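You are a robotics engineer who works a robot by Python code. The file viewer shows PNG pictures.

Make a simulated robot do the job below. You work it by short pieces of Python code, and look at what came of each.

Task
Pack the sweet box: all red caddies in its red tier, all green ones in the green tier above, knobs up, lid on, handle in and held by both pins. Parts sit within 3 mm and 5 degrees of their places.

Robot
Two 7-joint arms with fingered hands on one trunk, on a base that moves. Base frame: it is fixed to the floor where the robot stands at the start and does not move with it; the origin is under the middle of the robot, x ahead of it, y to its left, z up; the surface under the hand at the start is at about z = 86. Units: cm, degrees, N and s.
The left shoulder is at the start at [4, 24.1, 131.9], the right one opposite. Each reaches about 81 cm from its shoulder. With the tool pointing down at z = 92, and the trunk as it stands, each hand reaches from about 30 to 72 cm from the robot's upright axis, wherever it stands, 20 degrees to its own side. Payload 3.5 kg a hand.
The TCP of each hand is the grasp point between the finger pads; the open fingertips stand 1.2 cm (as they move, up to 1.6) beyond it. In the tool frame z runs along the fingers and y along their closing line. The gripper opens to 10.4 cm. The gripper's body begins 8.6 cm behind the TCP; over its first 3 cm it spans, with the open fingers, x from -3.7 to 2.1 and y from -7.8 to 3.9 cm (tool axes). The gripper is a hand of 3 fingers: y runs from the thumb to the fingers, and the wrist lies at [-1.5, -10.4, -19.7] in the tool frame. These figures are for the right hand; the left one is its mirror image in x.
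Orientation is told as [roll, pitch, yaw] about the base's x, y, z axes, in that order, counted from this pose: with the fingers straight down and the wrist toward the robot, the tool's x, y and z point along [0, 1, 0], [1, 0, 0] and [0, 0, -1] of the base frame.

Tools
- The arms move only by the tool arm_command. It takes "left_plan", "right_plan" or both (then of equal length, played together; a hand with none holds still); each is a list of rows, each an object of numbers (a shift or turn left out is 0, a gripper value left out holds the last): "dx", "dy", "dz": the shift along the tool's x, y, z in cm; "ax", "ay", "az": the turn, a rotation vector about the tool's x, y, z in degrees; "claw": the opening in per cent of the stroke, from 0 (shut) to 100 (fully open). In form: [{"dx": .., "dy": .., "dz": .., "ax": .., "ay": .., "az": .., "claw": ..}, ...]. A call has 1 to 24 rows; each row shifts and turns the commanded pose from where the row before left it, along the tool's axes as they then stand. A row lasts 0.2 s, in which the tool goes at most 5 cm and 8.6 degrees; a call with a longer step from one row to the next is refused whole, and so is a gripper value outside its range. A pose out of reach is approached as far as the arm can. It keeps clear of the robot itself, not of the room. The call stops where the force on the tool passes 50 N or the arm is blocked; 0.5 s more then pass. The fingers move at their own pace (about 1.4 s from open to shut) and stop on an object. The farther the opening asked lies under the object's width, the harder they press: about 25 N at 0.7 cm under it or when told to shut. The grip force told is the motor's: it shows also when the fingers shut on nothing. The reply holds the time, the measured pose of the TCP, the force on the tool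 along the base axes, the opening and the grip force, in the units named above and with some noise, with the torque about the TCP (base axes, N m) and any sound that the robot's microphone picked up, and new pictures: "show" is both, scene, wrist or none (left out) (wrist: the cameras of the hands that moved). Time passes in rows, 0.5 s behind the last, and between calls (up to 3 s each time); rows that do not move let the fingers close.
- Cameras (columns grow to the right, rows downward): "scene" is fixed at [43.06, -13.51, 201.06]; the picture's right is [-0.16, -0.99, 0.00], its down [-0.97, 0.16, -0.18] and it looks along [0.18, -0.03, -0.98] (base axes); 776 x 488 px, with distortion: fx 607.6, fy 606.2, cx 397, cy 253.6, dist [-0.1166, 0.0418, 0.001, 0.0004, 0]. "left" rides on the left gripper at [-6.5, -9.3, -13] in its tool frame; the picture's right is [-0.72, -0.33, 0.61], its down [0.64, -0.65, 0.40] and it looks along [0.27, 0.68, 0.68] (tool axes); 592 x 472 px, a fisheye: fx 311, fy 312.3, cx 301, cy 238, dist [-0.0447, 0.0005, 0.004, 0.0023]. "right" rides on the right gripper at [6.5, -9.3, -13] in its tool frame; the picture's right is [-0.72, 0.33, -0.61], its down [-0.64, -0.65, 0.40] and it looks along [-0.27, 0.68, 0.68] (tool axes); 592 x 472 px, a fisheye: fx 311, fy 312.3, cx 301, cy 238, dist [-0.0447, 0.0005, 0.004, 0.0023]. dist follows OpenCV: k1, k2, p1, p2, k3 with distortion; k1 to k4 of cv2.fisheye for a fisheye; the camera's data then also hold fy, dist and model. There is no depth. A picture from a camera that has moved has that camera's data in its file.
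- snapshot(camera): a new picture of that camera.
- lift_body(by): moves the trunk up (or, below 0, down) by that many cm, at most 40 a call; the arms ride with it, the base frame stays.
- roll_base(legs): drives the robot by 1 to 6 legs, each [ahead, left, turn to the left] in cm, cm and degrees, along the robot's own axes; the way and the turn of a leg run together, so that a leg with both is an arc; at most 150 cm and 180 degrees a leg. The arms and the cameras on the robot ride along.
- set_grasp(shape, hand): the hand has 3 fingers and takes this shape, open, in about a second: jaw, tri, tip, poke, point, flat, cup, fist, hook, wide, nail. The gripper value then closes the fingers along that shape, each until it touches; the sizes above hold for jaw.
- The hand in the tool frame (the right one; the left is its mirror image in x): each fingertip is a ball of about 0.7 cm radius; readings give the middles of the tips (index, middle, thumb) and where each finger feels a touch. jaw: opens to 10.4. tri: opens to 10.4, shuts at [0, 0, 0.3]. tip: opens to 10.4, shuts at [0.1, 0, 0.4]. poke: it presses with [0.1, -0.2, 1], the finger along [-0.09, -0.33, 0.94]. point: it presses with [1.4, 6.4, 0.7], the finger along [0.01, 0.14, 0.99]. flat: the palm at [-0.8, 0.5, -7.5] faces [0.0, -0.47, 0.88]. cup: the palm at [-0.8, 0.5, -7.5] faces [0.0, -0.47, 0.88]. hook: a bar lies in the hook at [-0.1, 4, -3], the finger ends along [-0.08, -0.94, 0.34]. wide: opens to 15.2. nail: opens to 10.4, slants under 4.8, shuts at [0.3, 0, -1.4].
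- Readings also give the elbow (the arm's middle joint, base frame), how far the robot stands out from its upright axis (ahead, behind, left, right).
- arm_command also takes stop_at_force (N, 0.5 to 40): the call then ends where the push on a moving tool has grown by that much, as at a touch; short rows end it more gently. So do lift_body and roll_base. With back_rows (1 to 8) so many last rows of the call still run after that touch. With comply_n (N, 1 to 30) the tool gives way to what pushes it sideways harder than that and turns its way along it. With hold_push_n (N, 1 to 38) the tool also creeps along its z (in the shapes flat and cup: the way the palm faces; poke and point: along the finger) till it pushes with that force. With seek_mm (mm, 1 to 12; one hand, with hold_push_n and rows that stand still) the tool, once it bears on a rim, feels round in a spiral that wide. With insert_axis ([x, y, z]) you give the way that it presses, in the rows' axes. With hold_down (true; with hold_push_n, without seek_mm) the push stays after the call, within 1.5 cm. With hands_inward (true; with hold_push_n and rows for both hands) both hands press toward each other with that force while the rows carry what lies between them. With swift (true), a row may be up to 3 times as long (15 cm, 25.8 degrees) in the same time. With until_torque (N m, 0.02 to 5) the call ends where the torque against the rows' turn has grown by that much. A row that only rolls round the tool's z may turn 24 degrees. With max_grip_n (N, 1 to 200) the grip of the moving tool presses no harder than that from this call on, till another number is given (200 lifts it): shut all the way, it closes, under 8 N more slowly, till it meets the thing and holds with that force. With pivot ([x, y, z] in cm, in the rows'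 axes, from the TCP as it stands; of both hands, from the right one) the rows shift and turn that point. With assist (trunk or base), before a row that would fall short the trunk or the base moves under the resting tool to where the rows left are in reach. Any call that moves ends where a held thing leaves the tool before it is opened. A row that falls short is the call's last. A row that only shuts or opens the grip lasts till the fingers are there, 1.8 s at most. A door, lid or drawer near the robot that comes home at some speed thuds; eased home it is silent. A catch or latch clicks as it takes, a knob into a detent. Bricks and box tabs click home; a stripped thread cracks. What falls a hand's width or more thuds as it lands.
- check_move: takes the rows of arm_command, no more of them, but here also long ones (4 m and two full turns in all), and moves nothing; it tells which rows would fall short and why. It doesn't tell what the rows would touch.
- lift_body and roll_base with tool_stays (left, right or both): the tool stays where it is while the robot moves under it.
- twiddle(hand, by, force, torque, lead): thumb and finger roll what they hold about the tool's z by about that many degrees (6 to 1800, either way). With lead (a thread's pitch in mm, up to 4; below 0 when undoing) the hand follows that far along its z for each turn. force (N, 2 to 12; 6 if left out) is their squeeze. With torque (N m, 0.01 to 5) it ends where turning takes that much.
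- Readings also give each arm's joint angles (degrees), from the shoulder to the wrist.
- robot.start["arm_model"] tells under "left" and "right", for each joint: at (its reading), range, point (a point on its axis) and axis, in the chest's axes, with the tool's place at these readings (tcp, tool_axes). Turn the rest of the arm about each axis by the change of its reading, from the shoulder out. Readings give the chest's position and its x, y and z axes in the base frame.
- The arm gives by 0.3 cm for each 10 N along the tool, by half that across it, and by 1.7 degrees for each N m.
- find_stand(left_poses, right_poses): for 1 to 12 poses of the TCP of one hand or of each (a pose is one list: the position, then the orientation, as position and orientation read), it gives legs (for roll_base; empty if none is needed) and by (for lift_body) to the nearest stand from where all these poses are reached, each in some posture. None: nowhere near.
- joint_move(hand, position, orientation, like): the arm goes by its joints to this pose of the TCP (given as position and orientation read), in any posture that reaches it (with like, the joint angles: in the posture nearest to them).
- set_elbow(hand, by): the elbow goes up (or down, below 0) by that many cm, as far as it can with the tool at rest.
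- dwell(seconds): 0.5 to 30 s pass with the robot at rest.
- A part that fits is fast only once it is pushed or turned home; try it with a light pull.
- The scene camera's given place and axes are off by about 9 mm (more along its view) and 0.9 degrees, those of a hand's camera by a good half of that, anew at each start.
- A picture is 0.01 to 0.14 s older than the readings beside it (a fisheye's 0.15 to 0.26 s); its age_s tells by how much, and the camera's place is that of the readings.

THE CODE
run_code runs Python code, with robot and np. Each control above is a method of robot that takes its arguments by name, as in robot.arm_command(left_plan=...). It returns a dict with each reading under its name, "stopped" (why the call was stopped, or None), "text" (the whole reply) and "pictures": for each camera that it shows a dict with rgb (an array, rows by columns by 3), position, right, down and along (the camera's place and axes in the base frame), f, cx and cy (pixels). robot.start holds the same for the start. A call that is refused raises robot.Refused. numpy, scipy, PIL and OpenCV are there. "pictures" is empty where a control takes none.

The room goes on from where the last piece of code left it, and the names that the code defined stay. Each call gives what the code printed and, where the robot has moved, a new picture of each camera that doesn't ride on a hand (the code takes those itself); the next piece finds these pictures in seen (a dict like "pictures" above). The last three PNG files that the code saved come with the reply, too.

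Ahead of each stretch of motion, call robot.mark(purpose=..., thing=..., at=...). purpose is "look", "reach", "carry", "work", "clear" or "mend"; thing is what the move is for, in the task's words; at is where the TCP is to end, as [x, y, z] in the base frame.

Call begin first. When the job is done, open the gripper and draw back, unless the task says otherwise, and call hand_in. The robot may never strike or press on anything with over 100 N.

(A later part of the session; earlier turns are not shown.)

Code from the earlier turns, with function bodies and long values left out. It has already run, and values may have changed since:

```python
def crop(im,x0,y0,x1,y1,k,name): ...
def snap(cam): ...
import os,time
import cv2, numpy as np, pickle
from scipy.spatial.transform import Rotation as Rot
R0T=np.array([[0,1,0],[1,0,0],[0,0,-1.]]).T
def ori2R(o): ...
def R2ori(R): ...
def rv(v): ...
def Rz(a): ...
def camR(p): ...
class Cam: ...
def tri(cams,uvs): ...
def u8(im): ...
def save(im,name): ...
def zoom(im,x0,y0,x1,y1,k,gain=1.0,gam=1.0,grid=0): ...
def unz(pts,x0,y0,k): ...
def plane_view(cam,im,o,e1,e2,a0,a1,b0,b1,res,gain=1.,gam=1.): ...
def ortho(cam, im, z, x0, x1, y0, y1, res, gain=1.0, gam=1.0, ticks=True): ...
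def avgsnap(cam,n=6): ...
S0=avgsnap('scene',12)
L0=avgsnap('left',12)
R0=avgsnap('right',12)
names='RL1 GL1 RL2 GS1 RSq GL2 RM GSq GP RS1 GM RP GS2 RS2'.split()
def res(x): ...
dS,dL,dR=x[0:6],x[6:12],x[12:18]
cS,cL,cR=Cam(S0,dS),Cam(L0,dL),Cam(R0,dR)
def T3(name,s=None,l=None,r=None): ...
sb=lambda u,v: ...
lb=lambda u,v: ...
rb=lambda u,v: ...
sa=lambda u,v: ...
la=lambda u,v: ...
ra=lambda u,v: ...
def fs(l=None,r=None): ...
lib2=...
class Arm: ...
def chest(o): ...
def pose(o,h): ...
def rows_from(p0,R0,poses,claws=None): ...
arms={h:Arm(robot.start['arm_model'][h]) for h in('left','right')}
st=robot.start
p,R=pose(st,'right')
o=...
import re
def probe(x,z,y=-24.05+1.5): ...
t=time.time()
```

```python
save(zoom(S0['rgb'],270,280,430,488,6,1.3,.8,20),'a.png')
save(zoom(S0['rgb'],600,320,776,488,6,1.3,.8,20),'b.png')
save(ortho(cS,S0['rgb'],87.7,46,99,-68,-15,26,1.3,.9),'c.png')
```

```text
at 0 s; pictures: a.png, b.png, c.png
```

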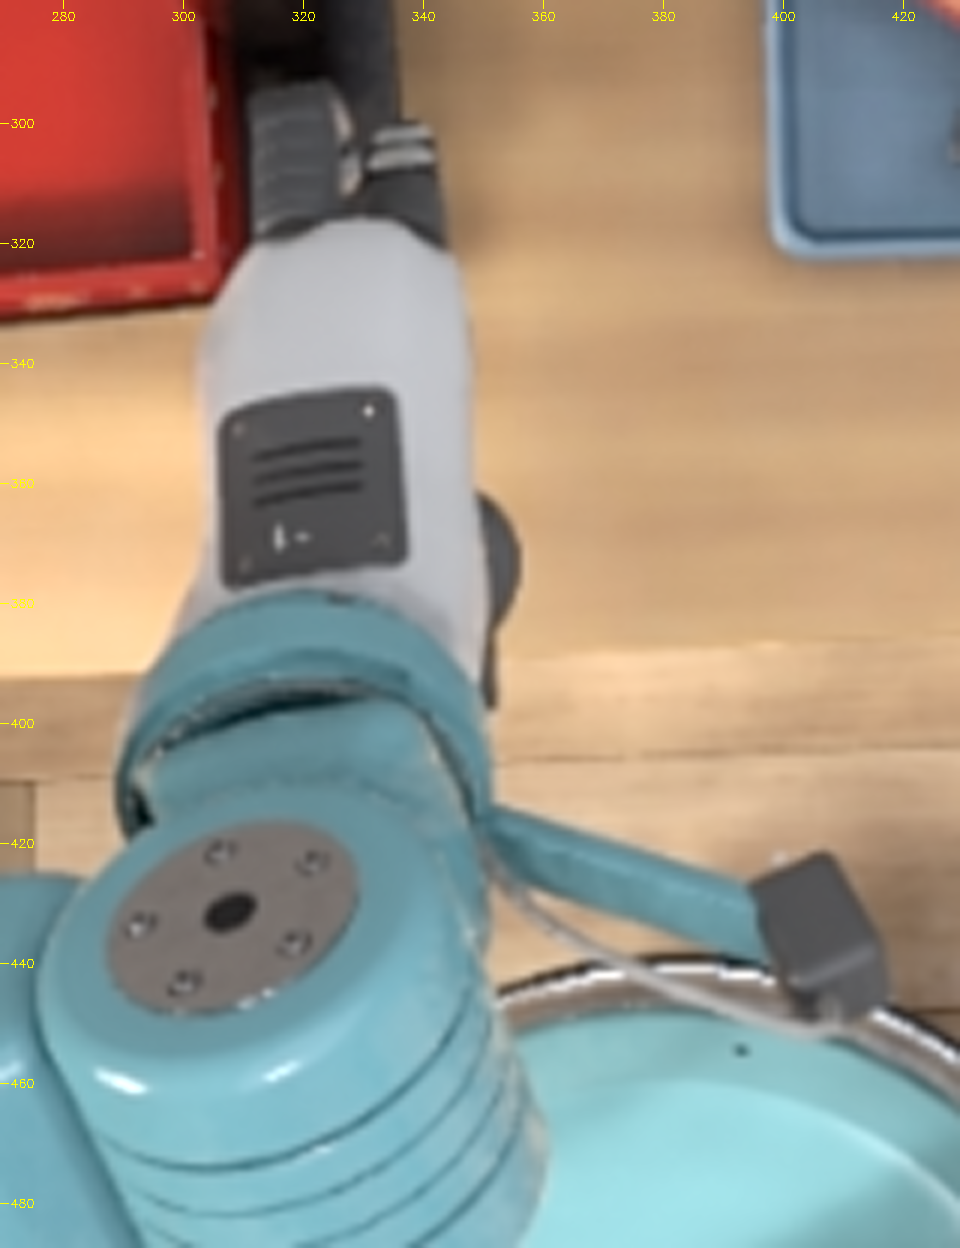

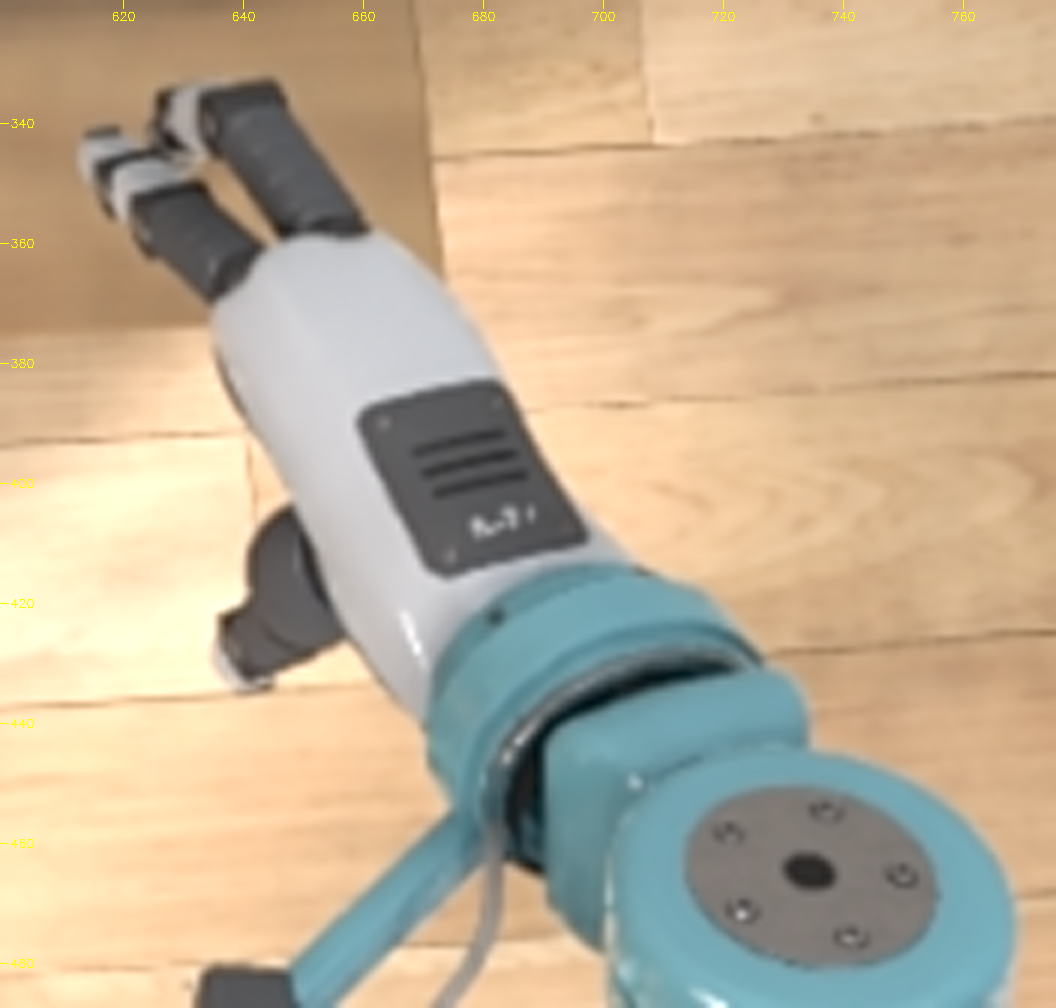

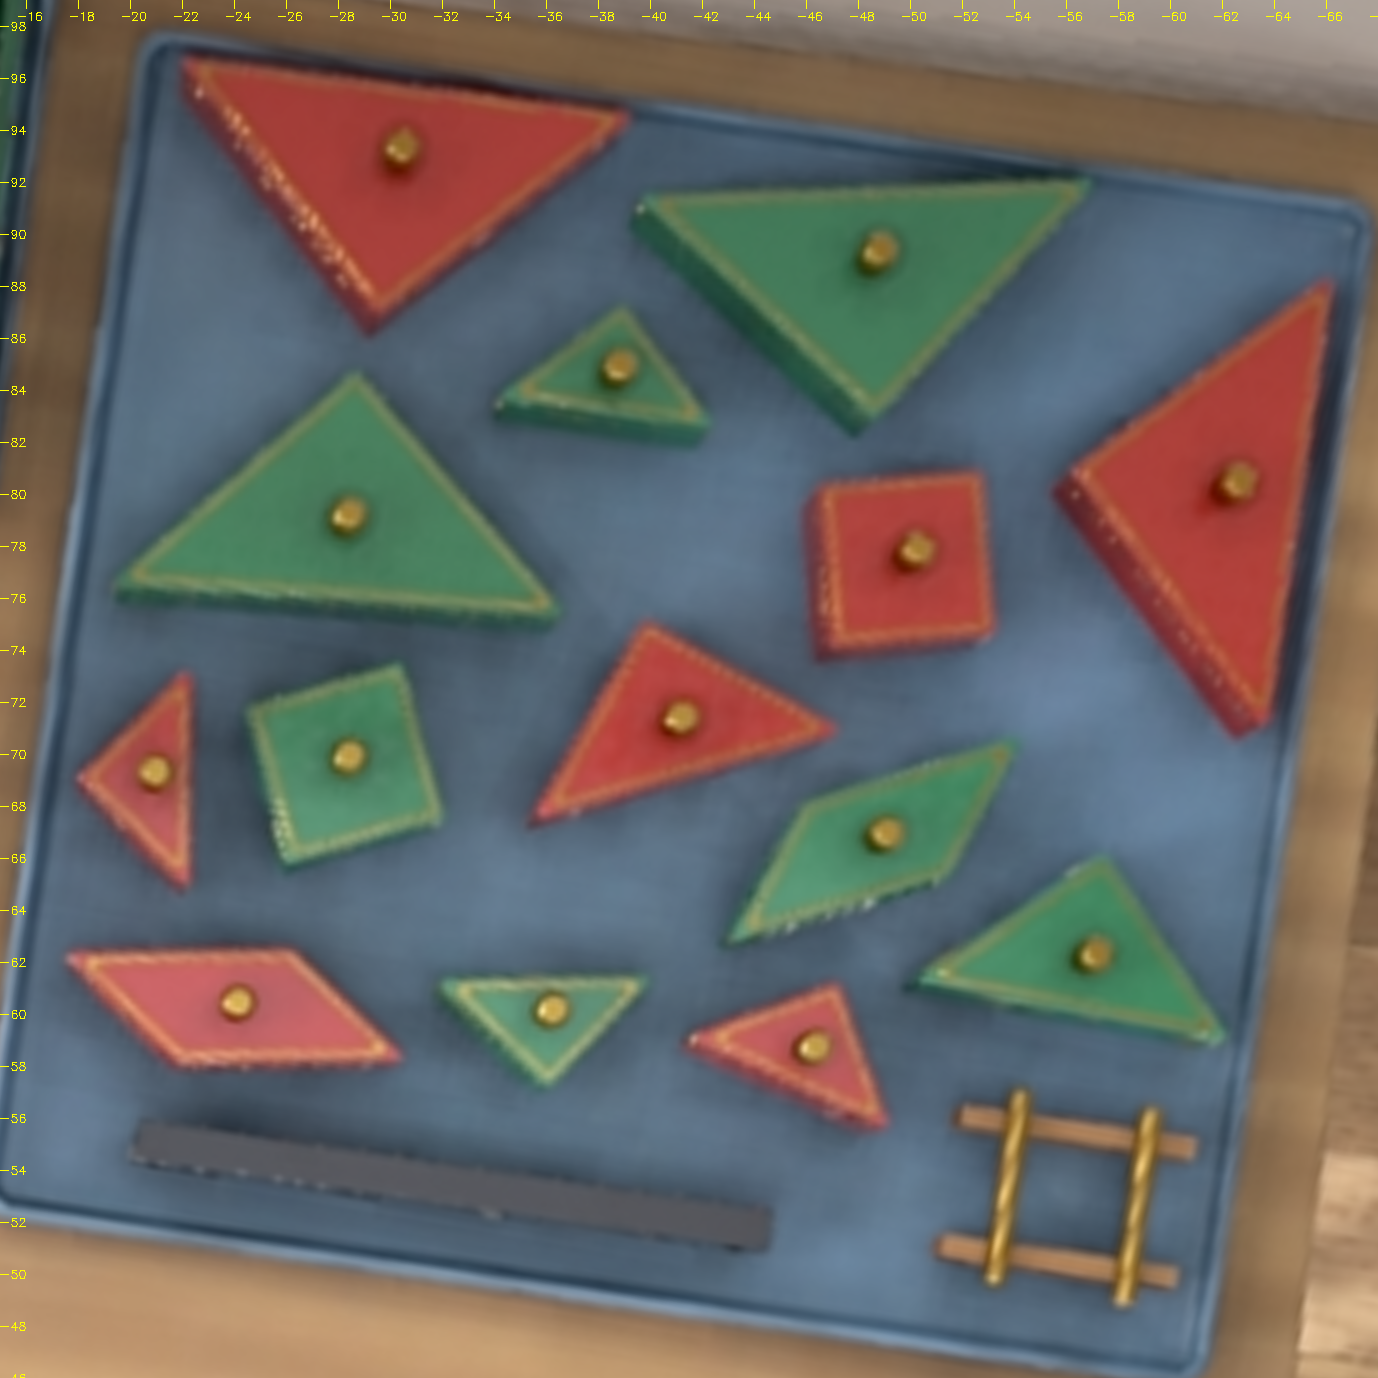

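```python
lib3 = r'''
import scipy.sparse as sp, scipy.sparse.linalg as spl
from scipy.ndimage import map_coordinates, gaussian_filter1d
POLY={'L':[(-2,0),(2,0),(0,2)],'M':[(-2**.5,0),(2**.5,0),(0,2**.5)],'S':[(-1,0),(1,0),(0,1)],
      'Q':[(0,0),(2**.5,0),(2**.5,2**.5),(0,2**.5)],'P':[(0,0),(2,0),(3,1),(1,1)],'p':[(1,0),(3,0),(2,1),(0,1)]}
POLY={k:(np.array(v,float)-np.mean(v,0))/4 for k,v in POLY.items()}
def inset(P,e):
    d=np.roll(P,-1,0)-P; d/=np.linalg.norm(d,axis=1,keepdims=True); n=np.c_[-d[:,1],d[:,0]]; m=np.roll(n,1,0)
    return P+e*(n+m)/(1+(n*m).sum(1))[:,None]
def ring(P,z): 
    A=np.c_[P,np.full(len(P),z)]; return np.stack([A,np.roll(A,-1,0)],1)
def rect(x0,x1,y0,y1): return np.array([(x0,y0),(x1,y0),(x1,y1),(x0,y1)],float)
def prism_planes(P,z0,z1):
    d=np.roll(P,-1,0)-P; d/=np.linalg.norm(d,axis=1,keepdims=True); n=np.c_[d[:,1],-d[:,0],np.zeros(len(P))]
    return np.r_[n,[[0,0,1],[0,0,-1]]],np.r_[(n[:,:2]*P).sum(1),z1,-z0]
def hits(N,D,X,C,grow=0.):
    # segment X->C through convex solid N.x<=D+grow ?
    d=C-X; den=d@N.T; num=D+grow-X@N.T
    with np.errstate(divide='ignore',invalid='ignore'): t=num/den
    t0=np.max(np.where(den<0,t,-np.inf),1); t1=np.min(np.where(den>0,t,np.inf),1)
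    return (np.maximum(t0,1e-4)<np.minimum(t1,1))
def samp(im,uv):
    return np.stack([map_coordinates(im[...,c],[uv[...,1],uv[...,0]],order=3,mode='nearest',prefilter=False) for c in range(3)],-1)
class World:
    def __init__(s): s.v={};s.m={};s.sg={};s.obj={};s.pic={};s.obs={};s.pobs=[];s.extra=[]
    def par(s,n,v,sg,m=None):
        s.v[n]=np.atleast_1d(np.array(v,float)); s.m[n]=s.v[n].copy() if m is None else np.atleast_1d(np.array(m,float)); s.sg[n]=np.broadcast_to(np.array(sg,float),s.v[n].shape).copy()
    def addpic(s,n,p,cam,objs,mask=None,sg=None):
        s.pic[n]=dict(p=p,cam=cam,objs=list(objs),mask=mask,im=np.asarray(p['rgb'],np.float32))
        s.par('pic:'+n,np.zeros(6),sg if sg is not None else ([1e-3]*6 if cam=='scene' else [.04]*3+[.08]*3))
    def cam(s,n,held=False):
        P=s.pic[n]
        d=s.v['cam:'+P['cam']]+(0 if held else s.v['pic:'+n])
        if 'c0' not in P: P['c0']=Cam(P['p'])
        c0=P['c0']; c=Cam.__new__(Cam); c.__dict__.update(c0.__dict__); c.t=c0.t+c0.R@d[:3]; c.R=c0.R@rv(d[3:]); return c
    def opose(s,o,pn=None):
        O=s.obj[o]; v=s.v['pose:'+o]
        t=v[:3].copy()
        for z in O.get('zref',[]): t[2]+=s.v[z[0]][z[1]]*(z[2] if len(z)>2 else 1)
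        R=rv([v[4],v[5],0])@Rz(v[3])
        if O.get('hand') and pn is not None:
            tp,tR=s.pic[pn]['tool']; B=tR@R0T.T; return tp+B@t,B@R
        return t,R
    def deps(s,pn,o): 
        O=s.obj[o]; return list(dict.fromkeys(['cam:'+s.pic[pn]['cam'],'pic:'+pn,'pose:'+o,'bias:'+s.pic[pn]['cam']]+O['shape']+[z[0] for z in O.get('zref',[])]))
    def edges(s,o,pn=None):
        O=s.obj[o]; E=O['geom'](s.v,O)['E']; t,R=s.opose(o,pn); return E@R.T+t
    def resid(s,pn,o):
        B=s.obs[(pn,o)]; E=s.edges(o,pn); X=E[B['e'],0]*(1-B['t'][:,None])+E[B['e'],1]*B['t'][:,None]
        uv=s.cam(pn,bool(s.obj[o].get('hand'))).proj(X)
        return (((uv-B['uv'])*B['n']).sum(1)+B['b']*s.v['bias:'+s.pic[pn]['cam']][0])/B['sg']
    def solids(s,pn):
        out=[]
        for o in s.pic[pn]['objs']:
            O=s.obj[o]; t,R=s.opose(o,pn)
            for N,D in O['geom'](s.v,O,True)['solids']:
                Nw=N@R.T; out.append((o,Nw,D+Nw@t))
        return out
    def solve(s,free=None,it=4,keys=None,cov=False,verbose=False):
        keys=[k for k in (s.obs if keys is None else keys) if k in s.obs and len(s.obs[k]['e'])]
        names=[n for n in s.v if free is None or n in free]
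        idx={};k=0
        for n in names: idx[n]=k;k+=len(s.v[n])
        blocks=[(lambda kk=kk:s.resid(*kk),s.deps(*kk),True) for kk in keys]+[(lambda f=f:np.atleast_1d(f(s)),d,False) for f,d in s.extra]
        for _ in range(it):
            H=np.zeros((k,k));g=np.zeros(k);rr=[]
            for n in names:
                i=idx[n]+np.arange(len(s.v[n])); H[i,i]+=1/s.sg[n]**2; g[i]+=(s.v[n]-s.m[n])/s.sg[n]**2
            for f,deps,rob in blocks:
                ds=[d for d in deps if d in idx]
                if not ds: continue
                r=f(); J=[];I=[]
                for d in ds:
                    for j in range(len(s.v[d])):
                        if s.sg[d][j]<2e-3: continue
                        s.v[d][j]+=1e-3; J.append((f()-r)/1e-3); s.v[d][j]-=1e-3; I.append(idx[d]+j)
                if not J: continue
                J=np.array(J); w=1/(1+(r/1.5)**2) if rob else np.ones(len(r))
                H[np.ix_(I,I)]+=(J*w)@J.T; g[I]+=(J*w)@r
                if rob: rr.append(r)
            dx=-np.linalg.solve(H,g)
            for n in names: s.v[n]=s.v[n]+dx[idx[n]:idx[n]+len(s.v[n])]
        C=np.sqrt(np.diag(np.linalg.inv(H))); s.sd=getattr(s,'sd',{})
        for n in names: s.sd[n]=C[idx[n]:idx[n]+len(s.v[n])]
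        return np.median(np.abs(np.concatenate(rr))) if rr else 0
    def measure(s,pn,objs=None,rng=2.0,seg=7.):
        P=s.pic[pn]; im=P['im']; sol=s.solids(pn); Hh,Ww=im.shape[:2]
        for o in (objs or P['objs']):
            O=s.obj[o]; c=s.cam(pn,bool(O.get('hand'))); G=O['geom'](s.v,O,True); t,R=s.opose(o,pn); E=G['E']@R.T+t
            out=[]
            for i,(A,B) in enumerate(E):
                kind,n1,n2,sig=G['info'][i]
                if kind is None: continue
                mid=(A+B)/2; view=c.t-mid; dist=np.linalg.norm(view); view/=dist
                if -view@c.R[:,2]<.3: continue
                f1=(R@n1)@view; f2=(R@n2)@view if n2 is not None else None
                if kind=='ridge':
                    if f1<.25: continue
                elif kind=='sil':
                    if f1*f2>0: continue
                elif kind=='any':
                    if max(f1,f2)<.05: continue
                ua,ub=c.proj(A),c.proj(B); L=np.linalg.norm(ub-ua)
                pxcm=c.fx/dist; mg=min(.35,(G.get('margin',.3)*pxcm+2.)/max(L,1e-6))
                ns=int(min(8,L*(1-2*mg)/seg+.5))
                if ns<1:
                    if L*(1-2*mg)<2.5: continue
                    ns=1
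                bs=np.linspace(mg,1-mg,ns+1)
                for j in range(ns):
                    tt=np.linspace(bs[j],bs[j+1],9); X=A+(B-A)*tt[:,None]
                    uv=c.proj(X)
                    if uv.min()<4 or uv[:,0].max()>Ww-5 or uv[:,1].max()>Hh-5: continue
                    Xs=X[::2]+(c.t-X[::2])*(.03/dist)
                    ok=True
                    for oo,N,D in sol:
                        if hits(N,D,Xs,c.t,-.012 if oo==o else min(.25,1.5/pxcm)*O.get('grow',1)).any(): ok=False;break
                    if not ok: continue
                    if P['mask'] is not None and P['mask'][uv[:,1].astype(int),uv[:,0].astype(int)].any(): continue
                    d=uv[-1]-uv[0]; d/=np.linalg.norm(d); n=np.array([d[1],-d[0]]); b=0
                    if kind!='ridge':
                        outw=R@(n1+n2); 
                        if (c.proj(X[4]+.01*outw)-uv[4])@n<0: n=-n
                    W=rng+3; ss=np.arange(-W,W+.01,.1)
                    prof=samp(im,uv[:,None,:]+ss[None,:,None]*n).mean(0)
                    r=SIG[sig](prof,ss,rng,pxcm)
                    if r is None: continue
                    off,sg,b=r
                    out.append((i,tt[4],*(uv[4]+off*n),*n,sg,b))
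            a=np.array(out).reshape(-1,8)
            s.obs[(pn,o)]=dict(e=a[:,0].astype(int),t=a[:,1],uv=a[:,2:4],n=a[:,4:6],sg=a[:,6],b=a[:,7])
    def draw(s,pn,box=None,k=4,gain=1.3,gam=.8,objs=None,lines=True,dots=True):
        P=s.pic[pn]; im=P['im']; box=box or (0,0,im.shape[1],im.shape[0]); z=zoom(im,*box,k,gain,gam,20); sol=s.solids(pn)
        Z=lambda uv:(uv-np.array(box[:2])+.5)*k-.5
        for o in (objs or P['objs']):
            O=s.obj[o]; c=s.cam(pn,bool(O.get('hand')))
            if lines:
              for A,B in s.edges(o,pn):
                X=A+(B-A)*np.linspace(0,1,max(3,int(np.linalg.norm(c.proj(A)-c.proj(B))*k/7)))[:,None]
                Xs=X+(c.t-X)*.001; vis=(X-c.t)@c.R[:,2]>0
                for oo,N,D in sol: vis&=~hits(N,D,Xs,c.t,-.012)
                for u in Z(c.proj(X[vis])): 
                    if 0<=u[0]<z.shape[1]-1 and 0<=u[1]<z.shape[0]-1: z[int(u[1]+.5),int(u[0]+.5)]=(255,255,255)
            if dots and (pn,o) in s.obs and len(s.obs[(pn,o)]['e']):
                for u,r in zip(Z(s.obs[(pn,o)]['uv']),s.resid(pn,o)):
                    cv2.circle(z,(int(u[0]+.5),int(u[1]+.5)),2,(0,255,255) if abs(r)<2 else (255,0,255),-1)
        return z
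def peak(y,ss,rng):
    ok=np.abs(ss)<=rng; loc=np.where(ok[1:-1]&(y[1:-1]>=y[:-2])&(y[1:-1]>y[2:]))[0]+1
    if not len(loc): return None
    i=loc[np.argmax(y[loc]*np.exp(-.5*(ss[loc]/(rng*1.2))**2))]
    return ss[i]+.1*.5*(y[i-1]-y[i+1])/(y[i-1]-2*y[i]+y[i+1]-1e-12),y[i]
def mkstep(w,thr,sg=.3,bias=1):
    def f(prof,ss,rng,pxcm):
        y=-gaussian_filter1d(prof@np.array(w),3,order=1)*10; r=peak(y,ss,rng)
        if r is None or r[1]<thr: return None
        return r[0],sg,bias
    return f
def mkridge(w,thr,sg=.25):
    def f(prof,ss,rng,pxcm):
        y=-gaussian_filter1d(prof@np.array(w),max(4,.5*pxcm),order=2)*100; r=peak(y,ss,rng)
        if r is None or r[1]<thr: return None
        return r[0],sg,0
    return f
def anystep(prof,ss,rng,pxcm):
    y=np.linalg.norm(gaussian_filter1d(prof,3,order=1,axis=0),axis=1)*10; r=peak(y,ss,rng)
    if r is None or r[1]<3.5: return None
    return r[0],.35,0
SIG={'R':mkstep([1,-.5,-.5],7),'G':mkstep([-.3,1,-.7],3.5),'Rg':mkridge([0,1,-.6],1.2),'Gg':mkridge([1,0,-.6],1.2),'any':anystep}
UP=np.array([0,0,1.])
def outn(P):
    d=np.roll(P,-1,0)-P; d/=np.linalg.norm(d,axis=1,keepdims=True); return np.c_[d[:,1],-d[:,0],np.zeros(len(P))]
def g_piece(v,O,full=False):
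    a,e,g,h=v['piece']; P0=POLY[O['type']]*a; P=inset(P0,e)
    out={'E':np.r_[ring(P,h),ring(P,0),ring(inset(P0,e+g),h)]}
    if full:
        n=outn(P); c=O['col']
        out['info']=[('sil',UP,m,c) for m in n]+[('sil',-UP,m,c) for m in n]+[('ridge',UP,None,c+'g') for m in n]
        th=np.arange(8)*np.pi/4; out['solids']=[prism_planes(P,0,h),prism_planes(.85*np.c_[np.cos(th),np.sin(th)],h,h+1.5)]; out['margin']=.45
    return out
'''
open('lib3.py','w').write(lib3); exec(lib3)
W=World()
W.par('cam:scene',dS,[.5,.5,.8,.55,.55,.55],np.zeros(6)); W.par('cam:left',dL,[.3]*3+[.3]*3,np.zeros(6)); W.par('cam:right',dR,[.3]*3+[.3]*3,np.zeros(6))
for c in('scene','left','right'): W.par('bias:'+c,0,.3)
W.par('piece',[18.2,.17,.3,2.3],[1,.2,.2,.5]); W.par('ztray',85.35,2)
oc=lambda u,v:np.array([99-v/26,-15-u/26])
corners={'RL1':('L',[(180,58),(635,116),(378,318)]),'GL1':('L',[(640,195),(1095,180),(872,418)]),'RL2':('L',[(1332,280),(1272,728),(1070,472)]),
'GS1':('S',[(500,400),(712,423),(623,305)]),'RSq':('Q',[(820,485),(982,473),(995,636),(831,648)]),'GL2':('L',[(115,580),(567,614),(356,372)]),
'RM':('M',[(530,820),(838,728),(645,620)]),'GSq':('Q',[(250,708),(402,664),(443,820),(290,862)]),'GP':('P',[(733,935),(942,875),(1020,740),(805,805)]),
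'RS1':('S',[(190,670),(188,890),(78,778)]),'GM':('M',[(915,975),(1227,1040),(1104,855)]),'RP':('p',[(66,954),(294,950),(405,1060),(180,1063)]),
'GS2':('S',[(438,982),(652,976),(548,1086)]),'RS2':('S',[(686,1038),(890,1127),(836,983)])}
def fitpoly(ty,C):
    C=np.array(C); c=C.mean(0); best=None
    ang=np.arctan2(*(C-c).T[::-1]); C=C[np.argsort(ang)]
    for t in ([ty] if ty not in'Pp' else 'Pp'):
        P=inset(POLY[t]*18.2,.17); P=P-P.mean(0)
        for k in range(len(C)):
            D=np.roll(C,k,0)-c; a=np.arctan2((P[:,0]*D[:,1]-P[:,1]*D[:,0]).sum(),(P*D).sum())
            e=np.abs(P@Rz(np.degrees(a))[:2,:2].T-D).max()
            if best is None or e<best[0]-1e-6: best=(e,t,c,np.degrees(a))
    return best
for n,(ty,C) in corners.items():
    e,t,c,a=fitpoly(ty,[oc(*u) for u in C]); print(n,t,c,round(a,1),round(e,2))
    W.obj[n]=dict(geom=g_piece,type=t,col=n[0],shape=['piece'],zref=[('ztray',0)])
    W.par('pose:'+n,[*c,0,a,0,0],[5,5,1e-3,20,1e-3,1e-3])
def polymask(polys,shape=(472,592),k=2.5,dil=5):
    m=np.zeros(shape,np.uint8)
    for P_ in polys: cv2.fillPoly(m,[(np.array(P_)/k).astype(np.int32)],1)
    return cv2.dilate(m,np.ones((dil,dil),np.uint8))>0
yy,xx=np.mgrid[:472,:592]; vign=np.hypot(xx-301,yy-238)>328
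mRopen=polymask([[(770,570),(860,500),(1000,432),(1060,435),(1200,490),(1350,555),(1480,575),(1480,1180),(1290,1180),(1250,990),(1150,910),(1090,790),(900,905),(760,990),(650,1022),(608,1010),(608,950),(660,910),(780,830),(830,730),(940,625),(1040,585),(960,580),(860,640),(815,635),(808,605),(775,600)]])|vign
mLopen=polymask([[(740,580),(650,505),(540,455),(480,445),(430,455),(330,505),(140,605),(0,575),(0,1180),(220,1180),(285,990),(400,910),(440,805),(600,905),(760,995),(870,1025),(905,1005),(900,950),(830,885),(710,810),(660,720),(590,640),(660,655),(705,625),(735,605)]])|vign
W.addpic('S0',S0,'scene',names); W.addpic('L0',L0,'left',names,mLopen); W.addpic('R0',R0,'right',names,mRopen)
t=time.time()
for rng in(2,1.5,1.2):
    for pn in W.pic: W.measure(pn,rng=rng)
    print(W.solve(it=3),time.time()-t)
def show(*ns):
    for n in ns: print(n,np.round(W.v[n],2),'+-',np.round(W.sd.get(n,0),2))
show('cam:scene','cam:left','cam:right','piece','ztray','bias:scene','bias:left','bias:right')
save(W.draw('S0',(385,80,665,330),5),'a.png');save(W.draw('L0',(360,30,592,310),5),'b.png');save(W.draw('R0',(90,70,370,360),5),'c.png')
```

```text
RL1 L [ 92.69 -30.29] 82.7 0.18
GL1 L [ 88.83 -48.42] 91.7 0.12
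RL2 L [ 80.03 -62.1 ] -7.7 0.21
GS1 S [ 84.54 -38.53] -96.9 0.1
RSq Q [ 77.44 -49.88] 4.2 0.12
GL2 L [ 78.92 -28.31] -94.2 0.04
RM M [ 71.21 -40.81] -74.0 0.19
GSq Q [ 69.63 -28.32] 15.2 0.09
GP P [ 66.74 -48.65] -73.9 0.13
RS1 S [ 69.03 -20.85] -0.6 0.1
GM M [ 62.21 -56.62] -101.9 0.11
RP p [ 60.28 -24.09] -89.2 0.1
GS2 S [ 59.97 -36.  ] 91.6 0.02
RS2 S [ 58.64 -45.92] -114.1 0.2
0.37600368344716917 1.3603911399841309
0.32719812055520214 2.6822669506073
0.3113947708471325 3.9772913455963135
cam:scene [ 0.09 -0.97  0.16 -0.14 -0.64  0.43] +- [0.31 0.33 0.57 0.16 0.15 0.2 ]
cam:left [ 0.1  -0.12 -0.26 -0.01  0.4   0.19] +- [0.22 0.21 0.21 0.15 0.13 0.15]
cam:right [-0.4   0.01 -0.06  0.33  0.05 -0.52] +- [0.21 0.25 0.21 0.15 0.13 0.15]
piece [18.17  0.04  0.35  2.59] +- [0.17 0.02 0.02 0.03]
ztray [85.5] +- [0.47]
bias:scene [-0.35] +- [0.1]
bias:left [-0.48] +- [0.08]
bias:right [-0.52] +- [0.08]
at 0 s; pictures: a.png, b.png, c.png
```

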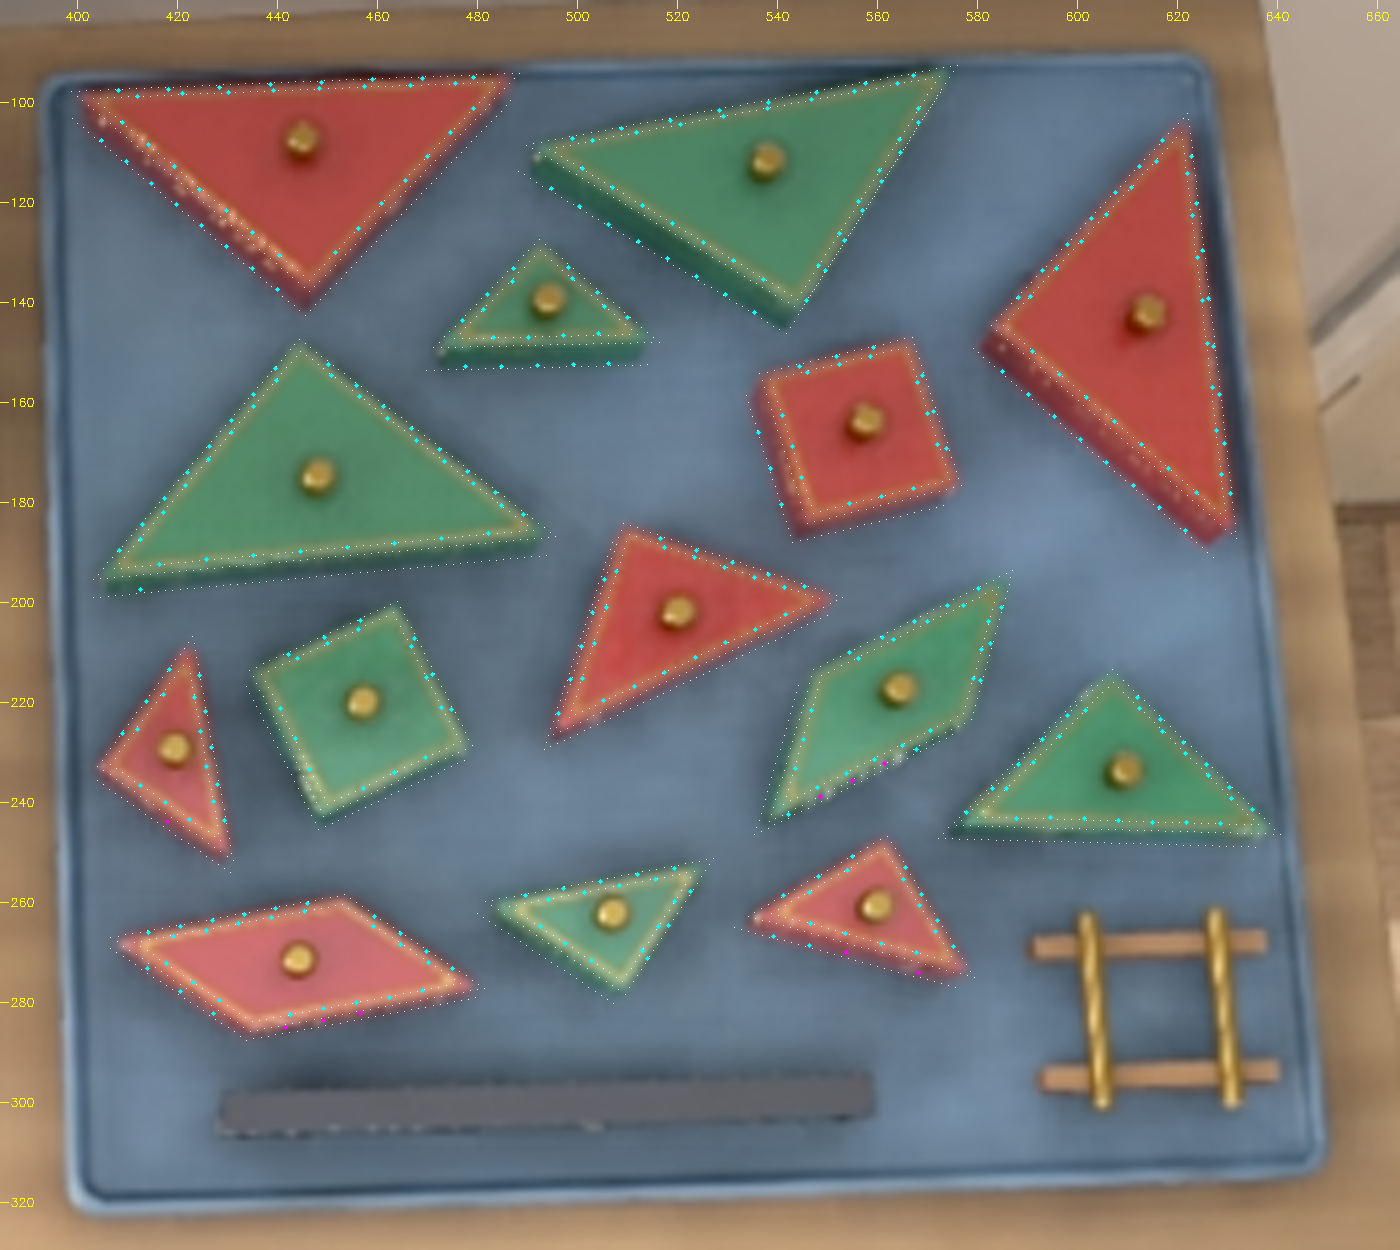

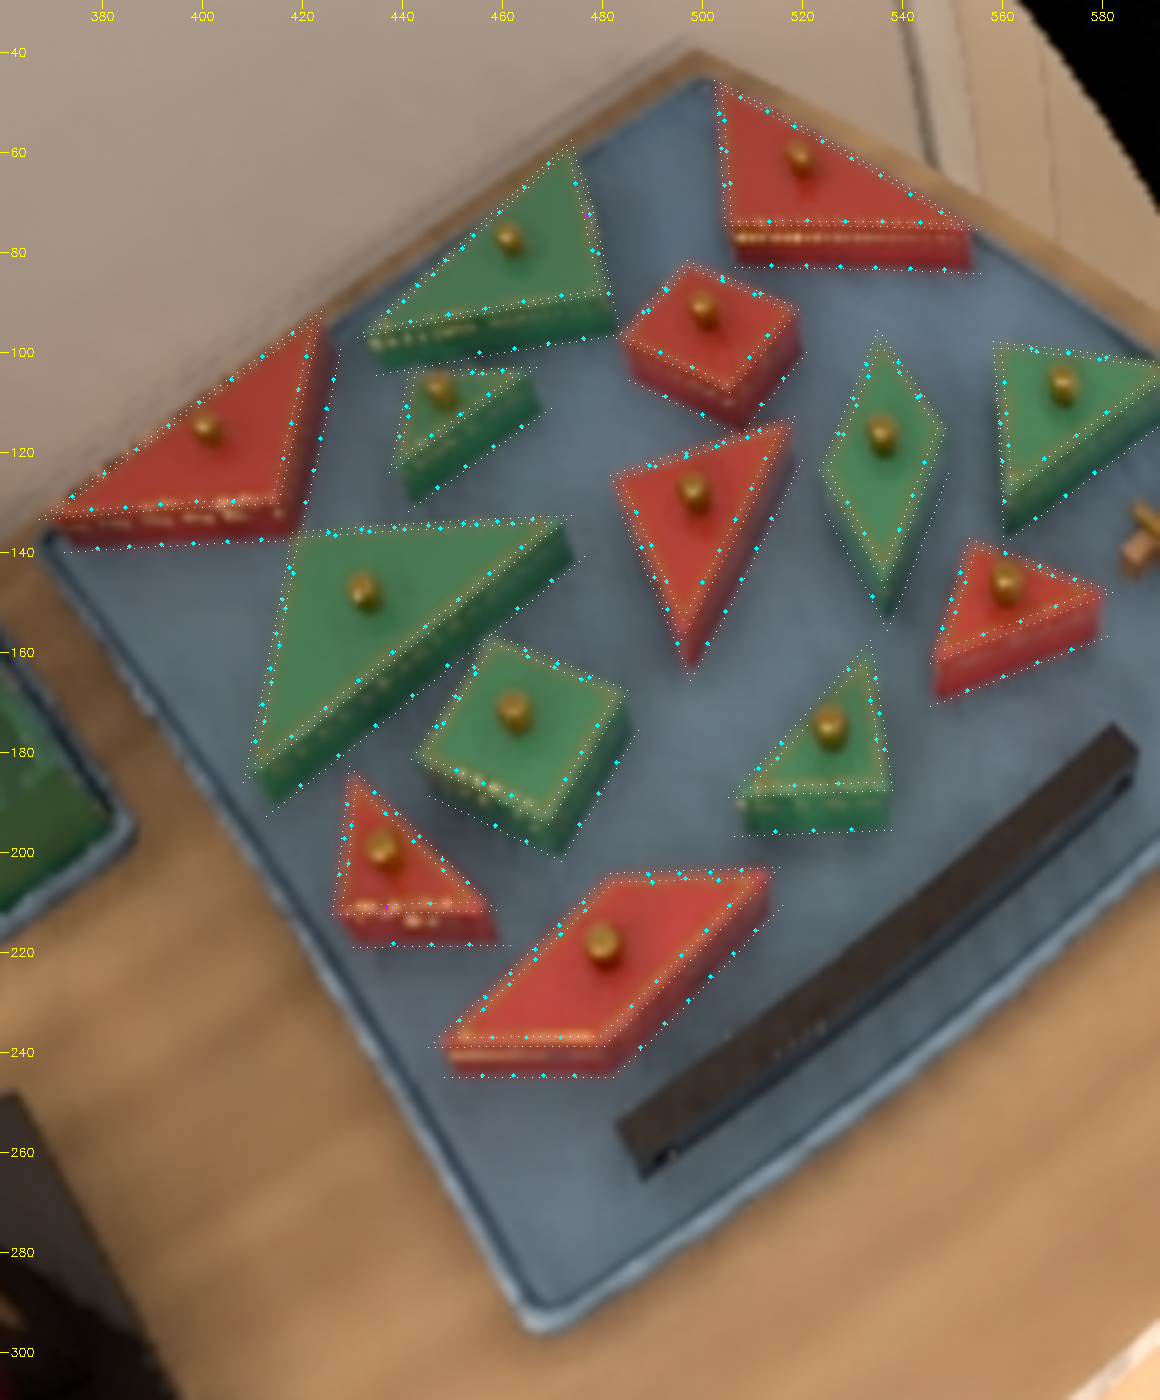

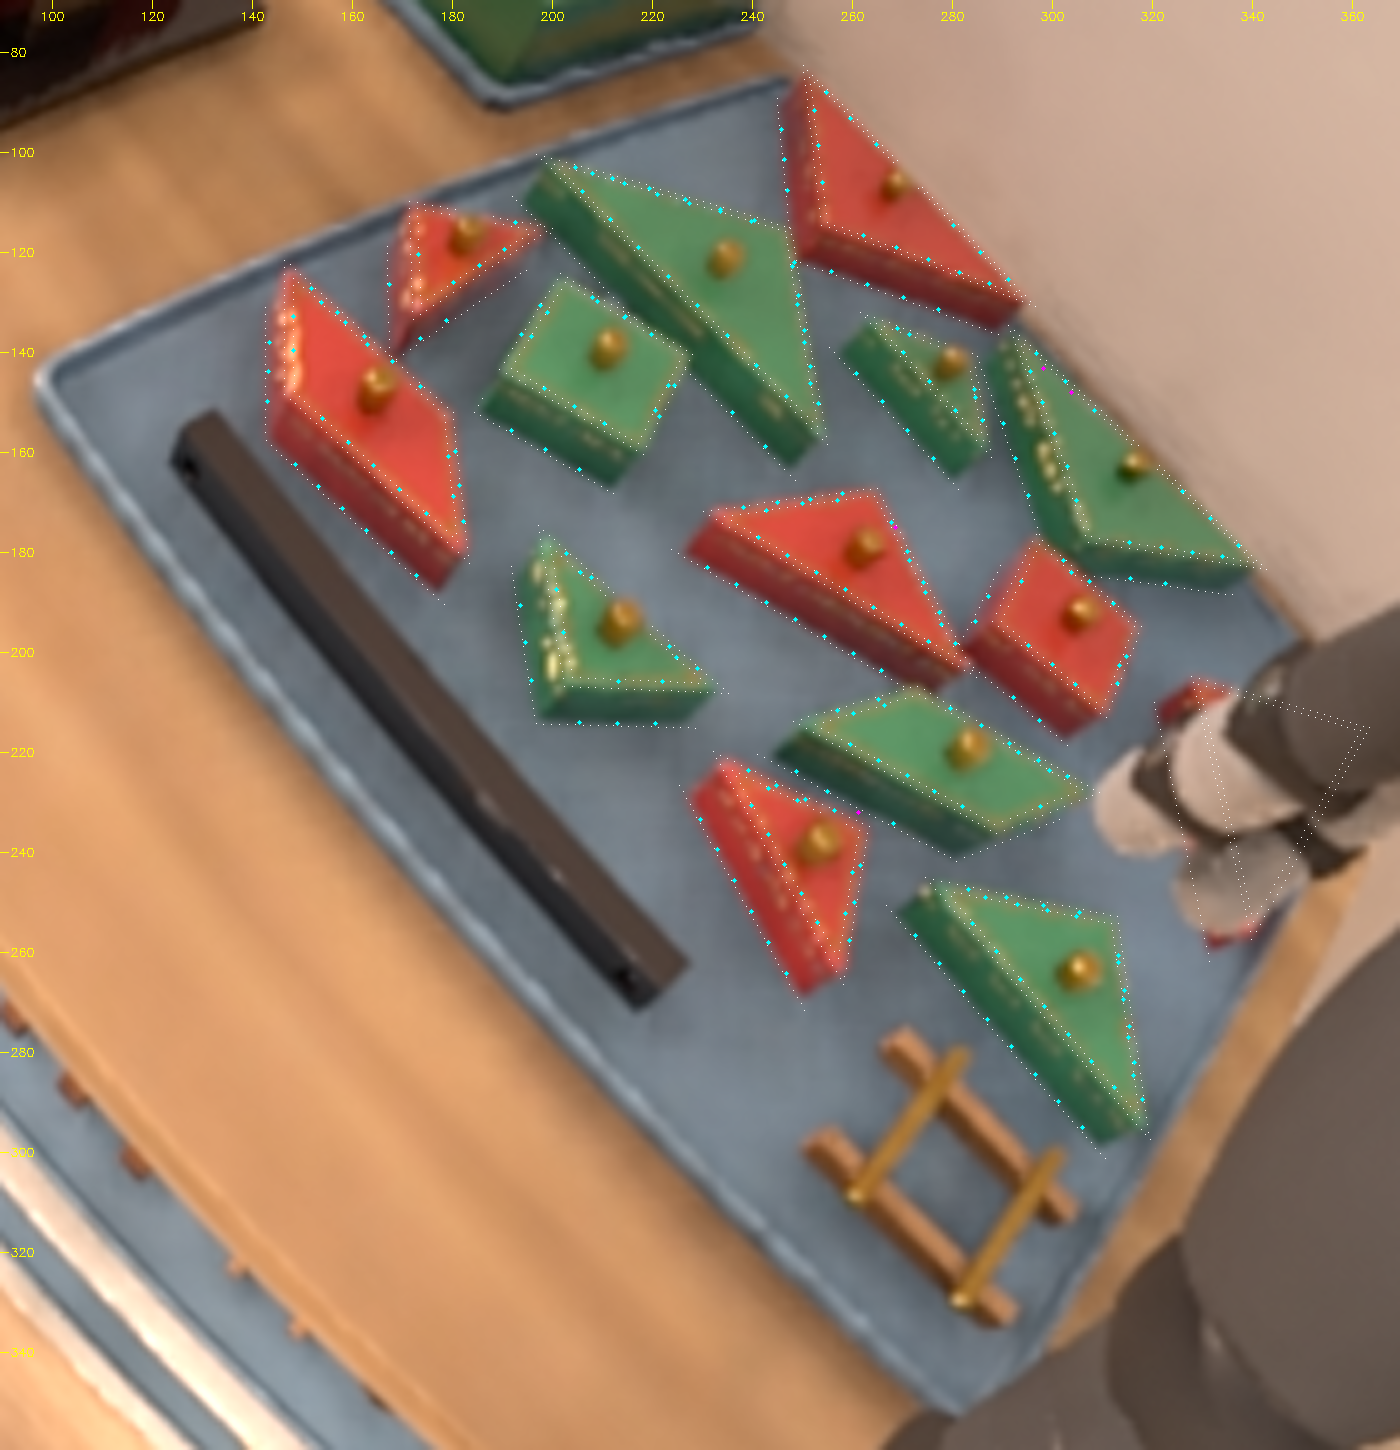

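```python
lib4 = r'''
def boxedges(P,z0,z1,top='any',bot='sil',vert='sil',sig='any'):
    n=outn(P); E=[];I=[]
    if top: E+=list(ring(P,z1)); I+=[(top,UP,m,sig) for m in n]
    if bot: E+=list(ring(P,z0)); I+=[(bot,-UP,m,sig) for m in n]
    if vert:
        for i,p in enumerate(P): E.append(np.array([[*p,z0],[*p,z1]])); I.append((vert,n[i],n[i-1],sig))
    return E,I
def tier_parts(wo,wi,z0,zf,z1,col):
    Po=rect(-wo,wo,-wo,wo);Pi=rect(-wi,wi,-wi,wi); n=outn(Po)
    E,I=boxedges(Po,z0,z1,'sil','sil','sil',col)
    E+=list(ring(Po,z1)); I+=[('both',UP,m,'any') for m in n]
    E+=list(ring(Pi,z1)); I+=[('any',UP,-m,'any') for m in n]
    E+=list(ring(Pi,zf)); I+=[(None,UP,-m,'any') for m in n]
    S=[(rect(-wo,-wi,-wo,wo),z0,z1),(rect(wi,wo,-wo,wo),z0,z1),(rect(-wo,wo,-wo,-wi),z0,z1),(rect(-wo,wo,wi,wo),z0,z1),(Po,z0,zf)]
    return E,I,S
def g_box(v,O,full=False):
    wo,wi=v['tier']; zp,zr,zf,px,py=v['box']; yi,yo,hx,zt,sx,sy,sz=v['post']
    E,I,S=tier_parts(wo,wi,zp,zf,zr,'R')
    e,i=boxedges(rect(-px,px,-py,py),0,zp,'sil','sil',None);E+=e;I+=i;S.append((rect(-px,px,-py,py),0,zp))
    for sgn in(1,-1):
        f=lambda a,b:sorted((sgn*a,sgn*b))
        P=rect(-hx,hx,*f(yi,yo))
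        e,i=boxedges(P,zp,zt,None,None,'sil');E+=e;I+=i
        U=np.array([(-hx,yi),(-sx,yi),(-sx,sy),(sx,sy),(sx,yi),(hx,yi),(hx,yo),(-hx,yo)])*[1,sgn]
        if sgn<0:U=U[::-1]
        e,i=boxedges(U,sz,zt,'any',None,None);E+=e;I+=i
        S+=[(P,zp,sz),(rect(-hx,-sx,*f(yi,yo)),sz,zt),(rect(sx,hx,*f(yi,yo)),sz,zt),(rect(-hx,hx,*f(sy,yo)),sz,zt)]
    out={'E':np.array(E)}
    if full: out.update(info=I,solids=[prism_planes(*s) for s in S],margin=.2)
    return out
def g_green(v,O,full=False):
    wo,wi=v['tier']; z0,z1,zf=v['green']
    E,I,S=tier_parts(wo,wi,z0,zf,z1,'G')
    out={'E':np.array(E)}
    if full: out.update(info=I,solids=[prism_planes(*s) for s in S],margin=.2)
    return out
def g_lid(v,O,full=False):
    wo,z0,z1,rr,kr,kz=v['lid']; P=rect(-wo,wo,-wo,wo)
    E,I=boxedges(P,z0,z1,'sil','sil',None)
    th=np.arange(24)*np.pi/12
    E+=list(ring(rr*np.c_[np.cos(th),np.sin(th)],z1)); I+=[('ridge',UP,None,'gold')]*24
    out={'E':np.array(E)}
    if full: out.update(info=I,solids=[prism_planes(P,z0,z1),prism_planes(kr*np.c_[np.cos(th),np.sin(th)][::3],z1,kz)],margin=0)
    return out
def g_bar(v,O,full=False):
    hx,hy,h=v['bar']; P=rect(-hx,hx,-hy,hy)
    E,I=boxedges(P,0,h,'sil','sil','sil')
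    out={'E':np.array(E)}
    if full: out.update(info=I,solids=[prism_planes(P,0,h)],margin=.1)
    return out
SIG['gold']=mkridge([1,.3,-1],3)
'''
lib3=lib3.replace("""                elif kind=='any':""","""                elif kind=='both':
                    if min(f1,f2)<.15: continue
                elif kind=='any':""")
open('lib3.py','w').write(lib3); open('lib4.py','w').write(lib4)
def reload():
    for f in('lib','lib2','lib3','lib4'): exec(open(f+'.py').read(),globals())
    W.__class__=World
reload()
W.par('ztable',85.3,2); W.extra=[(lambda s:(s.v['ztray'][0]-s.v['ztable'][0]-.25)/.15,['ztray','ztable'])]
W.par('tier',[9.85,9.2],.5); W.par('box',[1.,6.6,1.6,10.2,15.1],[.5,1,.3,1,1]); W.par('post',[10.4,13.1,2.2,19.0,.9,12.6,16.6],[.5,.5,.5,2,.3,.5,.3])
W.par('green',[.5,5.9,1.1],[.5,1,.2]); W.par('lid',[9.85,.4,1.1,6.4,1.3,3.0],[.5,.3,.5,.5,.2,.5]); W.par('bar',[.8,12.35,1.6],.5)
W.obj['box']=dict(geom=g_box,shape=['tier','box','post'],zref=[('ztable',0)]); W.par('pose:box',[64.75,11.7,0,-3.8,0,0],[5,5,1e-3,20,1e-3,1e-3])
W.obj['green']=dict(geom=g_green,shape=['tier','green'],zref=[('ztray',0)]); W.par('pose:green',[92,-5.25,0,-6.9,0,0],[5,5,1e-3,20,1e-3,1e-3])
W.obj['lid']=dict(geom=g_lid,shape=['lid'],zref=[('ztray',0)]); W.par('pose:lid',[94.4,15.7,0,-6.9,0,0],[5,5,1e-3,20,1e-3,1e-3])
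W.obj['bar']=dict(geom=g_bar,shape=['bar'],zref=[('ztray',0)]); W.par('pose:bar',[53.4,-32.5,0,-7.5,0,0],[5,5,1e-3,20,1e-3,1e-3])
for pn in W.pic: W.pic[pn]['objs']+=['box','green','lid','bar']
W.pic['S0']['mask']=polymask([[(310,292),(345,295),(357,380),(303,400),(302,330)]],(488,776),1,3)
W.par('bias:scene',0,.1);W.par('bias:left',0,.1);W.par('bias:right',0,.1)
# coarse start from hand-picked corners
def ptobs(pn,o,f,uv,sg=.7):
    def r(s):
        t,R=s.opose(o,pn); return (s.cam(pn).proj(R@np.array(f(s.v))+t)-uv)/sg
    return (r,W.deps(pn,o))
tmp=[]
def add(o,f,s=None,l=None,r=None):
    for pn,u in(('S0',s),('L0',l),('R0',r)):
        if u is not None: tmp.append(ptobs(pn,o,f,u))
for sx_,sy_,a in((-1,-1,(sb(836,1293),lb(886,1133),rb(297,398))),(1,-1,(sb(800,757),lb(692,676),rb(764,240))),(1,1,(sb(278,806),None,rb(524,34))),(-1,1,(sb(298,1334),lb(445,1366),None))):
    add('box',lambda v,sx_=sx_,sy_=sy_:[sx_*v['tier'][0],sy_*v['tier'][0],v['box'][1]],*a)
add('box',lambda v:[-v['tier'][0],-v['tier'][0],v['box'][0]],None,lb(960,1153),rb(280,530))
add('box',lambda v:[v['box'][3],-v['box'][4],v['box'][0]],sb(955,763),lb(863,641),rb(797,430))
add('box',lambda v:[-v['box'][3],v['box'][4],v['box'][0]],sb(214,1360),lb(447,1422))
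for sx_,k,a in((1,1,(sb(842,884),lb(626,652))),(1,0,(sb(760,890),lb(550,708))),(-1,0,(sb(766,1020),lb(585,812))),(-1,1,(sb(848,1014),lb(668,762)))):
    add('box',lambda v,sx_=sx_,k=k:[sx_*v['post'][2],-v['post'][k],v['post'][3]],*a)
add('box',lambda v:[v['post'][2],v['post'][1],v['post'][3]],sb(73,959)); add('box',lambda v:[-v['post'][2],v['post'][1],v['post'][3]],sb(78,1088)); add('box',lambda v:[v['post'][2],v['post'][0],v['post'][3]],sb(156,953))
for sx_,sy_,a in((1,-1,(sb(1143,45),lb(742,76),rb(1430,355))),(1,1,(sb(650,76),lb(447,317),rb(1172,127))),(-1,1,(sb(650,548),lb(535,588),rb(860,158))),(-1,-1,(sb(1168,520),lb(905,318),rb(1140,425)))):
    add('green',lambda v,sx_=sx_,sy_=sy_:[sx_*v['tier'][0],sy_*v['tier'][0],v['green'][1]],*a)
add('lid',lambda v:[0,0,v['lid'][5]],sb(385,353),None,rb(870,75)); add('lid',lambda v:[v['lid'][0],v['lid'][0],v['lid'][2]],sb(172,160)); add('lid',lambda v:[-v['lid'][0],v['lid'][0],v['lid'][2]],sb(156,615))
add('bar',lambda v:[v['bar'][0],v['bar'][1],v['bar'][2]],sa(221,1095),la(614,1128),ra(212,409)); add('bar',lambda v:[v['bar'][0],-v['bar'][1],v['bar'][2]],sa(872,1070),la(1113,722),ra(690,964))
ex0=list(W.extra); W.extra=ex0+tmp; W.solve(it=3)
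for rng in(1.8,1.3,1.0):
    for pn in W.pic: W.measure(pn,rng=rng)
    print(W.solve(it=2)); W.extra=ex0
show('cam:scene','cam:left','cam:right','piece','ztray','ztable','tier','box','post','green','lid','bar','pose:box','pose:green','pose:lid','pose:bar')
save(W.draw('S0',(140,70,390,350),5,1.6,.7),'a.png');save(W.draw('L0',(190,120,430,420),5,1.5,.7),'b.png');save(W.draw('R0',(10,0,260,120),6,1.5,.7),'c.png')
```

```text
0.41547142965668377
0.37222199823877467
0.3552132165822357
cam:scene [-0.21 -0.96  0.13 -0.08 -0.48  0.46] +- [0.24 0.25 0.49 0.06 0.08 0.19]
cam:left [ 0.13 -0.14 -0.26 -0.    0.36  0.19] +- [0.21 0.2  0.21 0.14 0.12 0.15]
cam:right [-0.35  0.05 -0.07  0.3   0.06 -0.53] +- [0.2  0.24 0.21 0.14 0.11 0.15]
piece [18.19  0.08  0.3   2.58] +- [0.14 0.01 0.01 0.02]
ztray [85.34] +- [0.41]
ztable [85.05] +- [0.41]
tier [9.87 9.16] +- [0.07 0.07]
box [ 1.21  6.56  1.6  10.2  15.08] +- [0.06 0.07 0.3  0.08 0.11]
post [10.15 12.92  2.16 18.91  0.85 12.37 16.6 ] +- [0.08 0.09 0.02 0.14 0.03 0.09 0.3 ]
green [0.5 5.7 1.1] +- [0.04 0.05 0.2 ]
lid [9.68 0.66 1.97 6.47 1.3  3.  ] +- [0.08 0.08 0.15 0.05 0.2  0.5 ]
bar [ 0.78 12.31  2.17] +- [0.02 0.09 0.06]
pose:box [64.52 11.66  0.   -4.09  0.    0.  ] +- [0.31 0.34 0.   0.2  0.   0.  ]
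pose:green [91.4  -5.24  0.   -6.64  0.    0.  ] +- [0.45 0.31 0.   0.21 0.   0.  ]
pose:lid [93.56 15.55  0.   -6.83  0.    0.  ] +- [0.48 0.4  0.   0.26 0.   0.  ]
pose:bar [ 53.07 -32.51   0.    -8.24   0.     0.  ] +- [0.24 0.22 0.   0.21 0.   0.  ]
at 0 s; pictures: a.png, b.png, c.png
```

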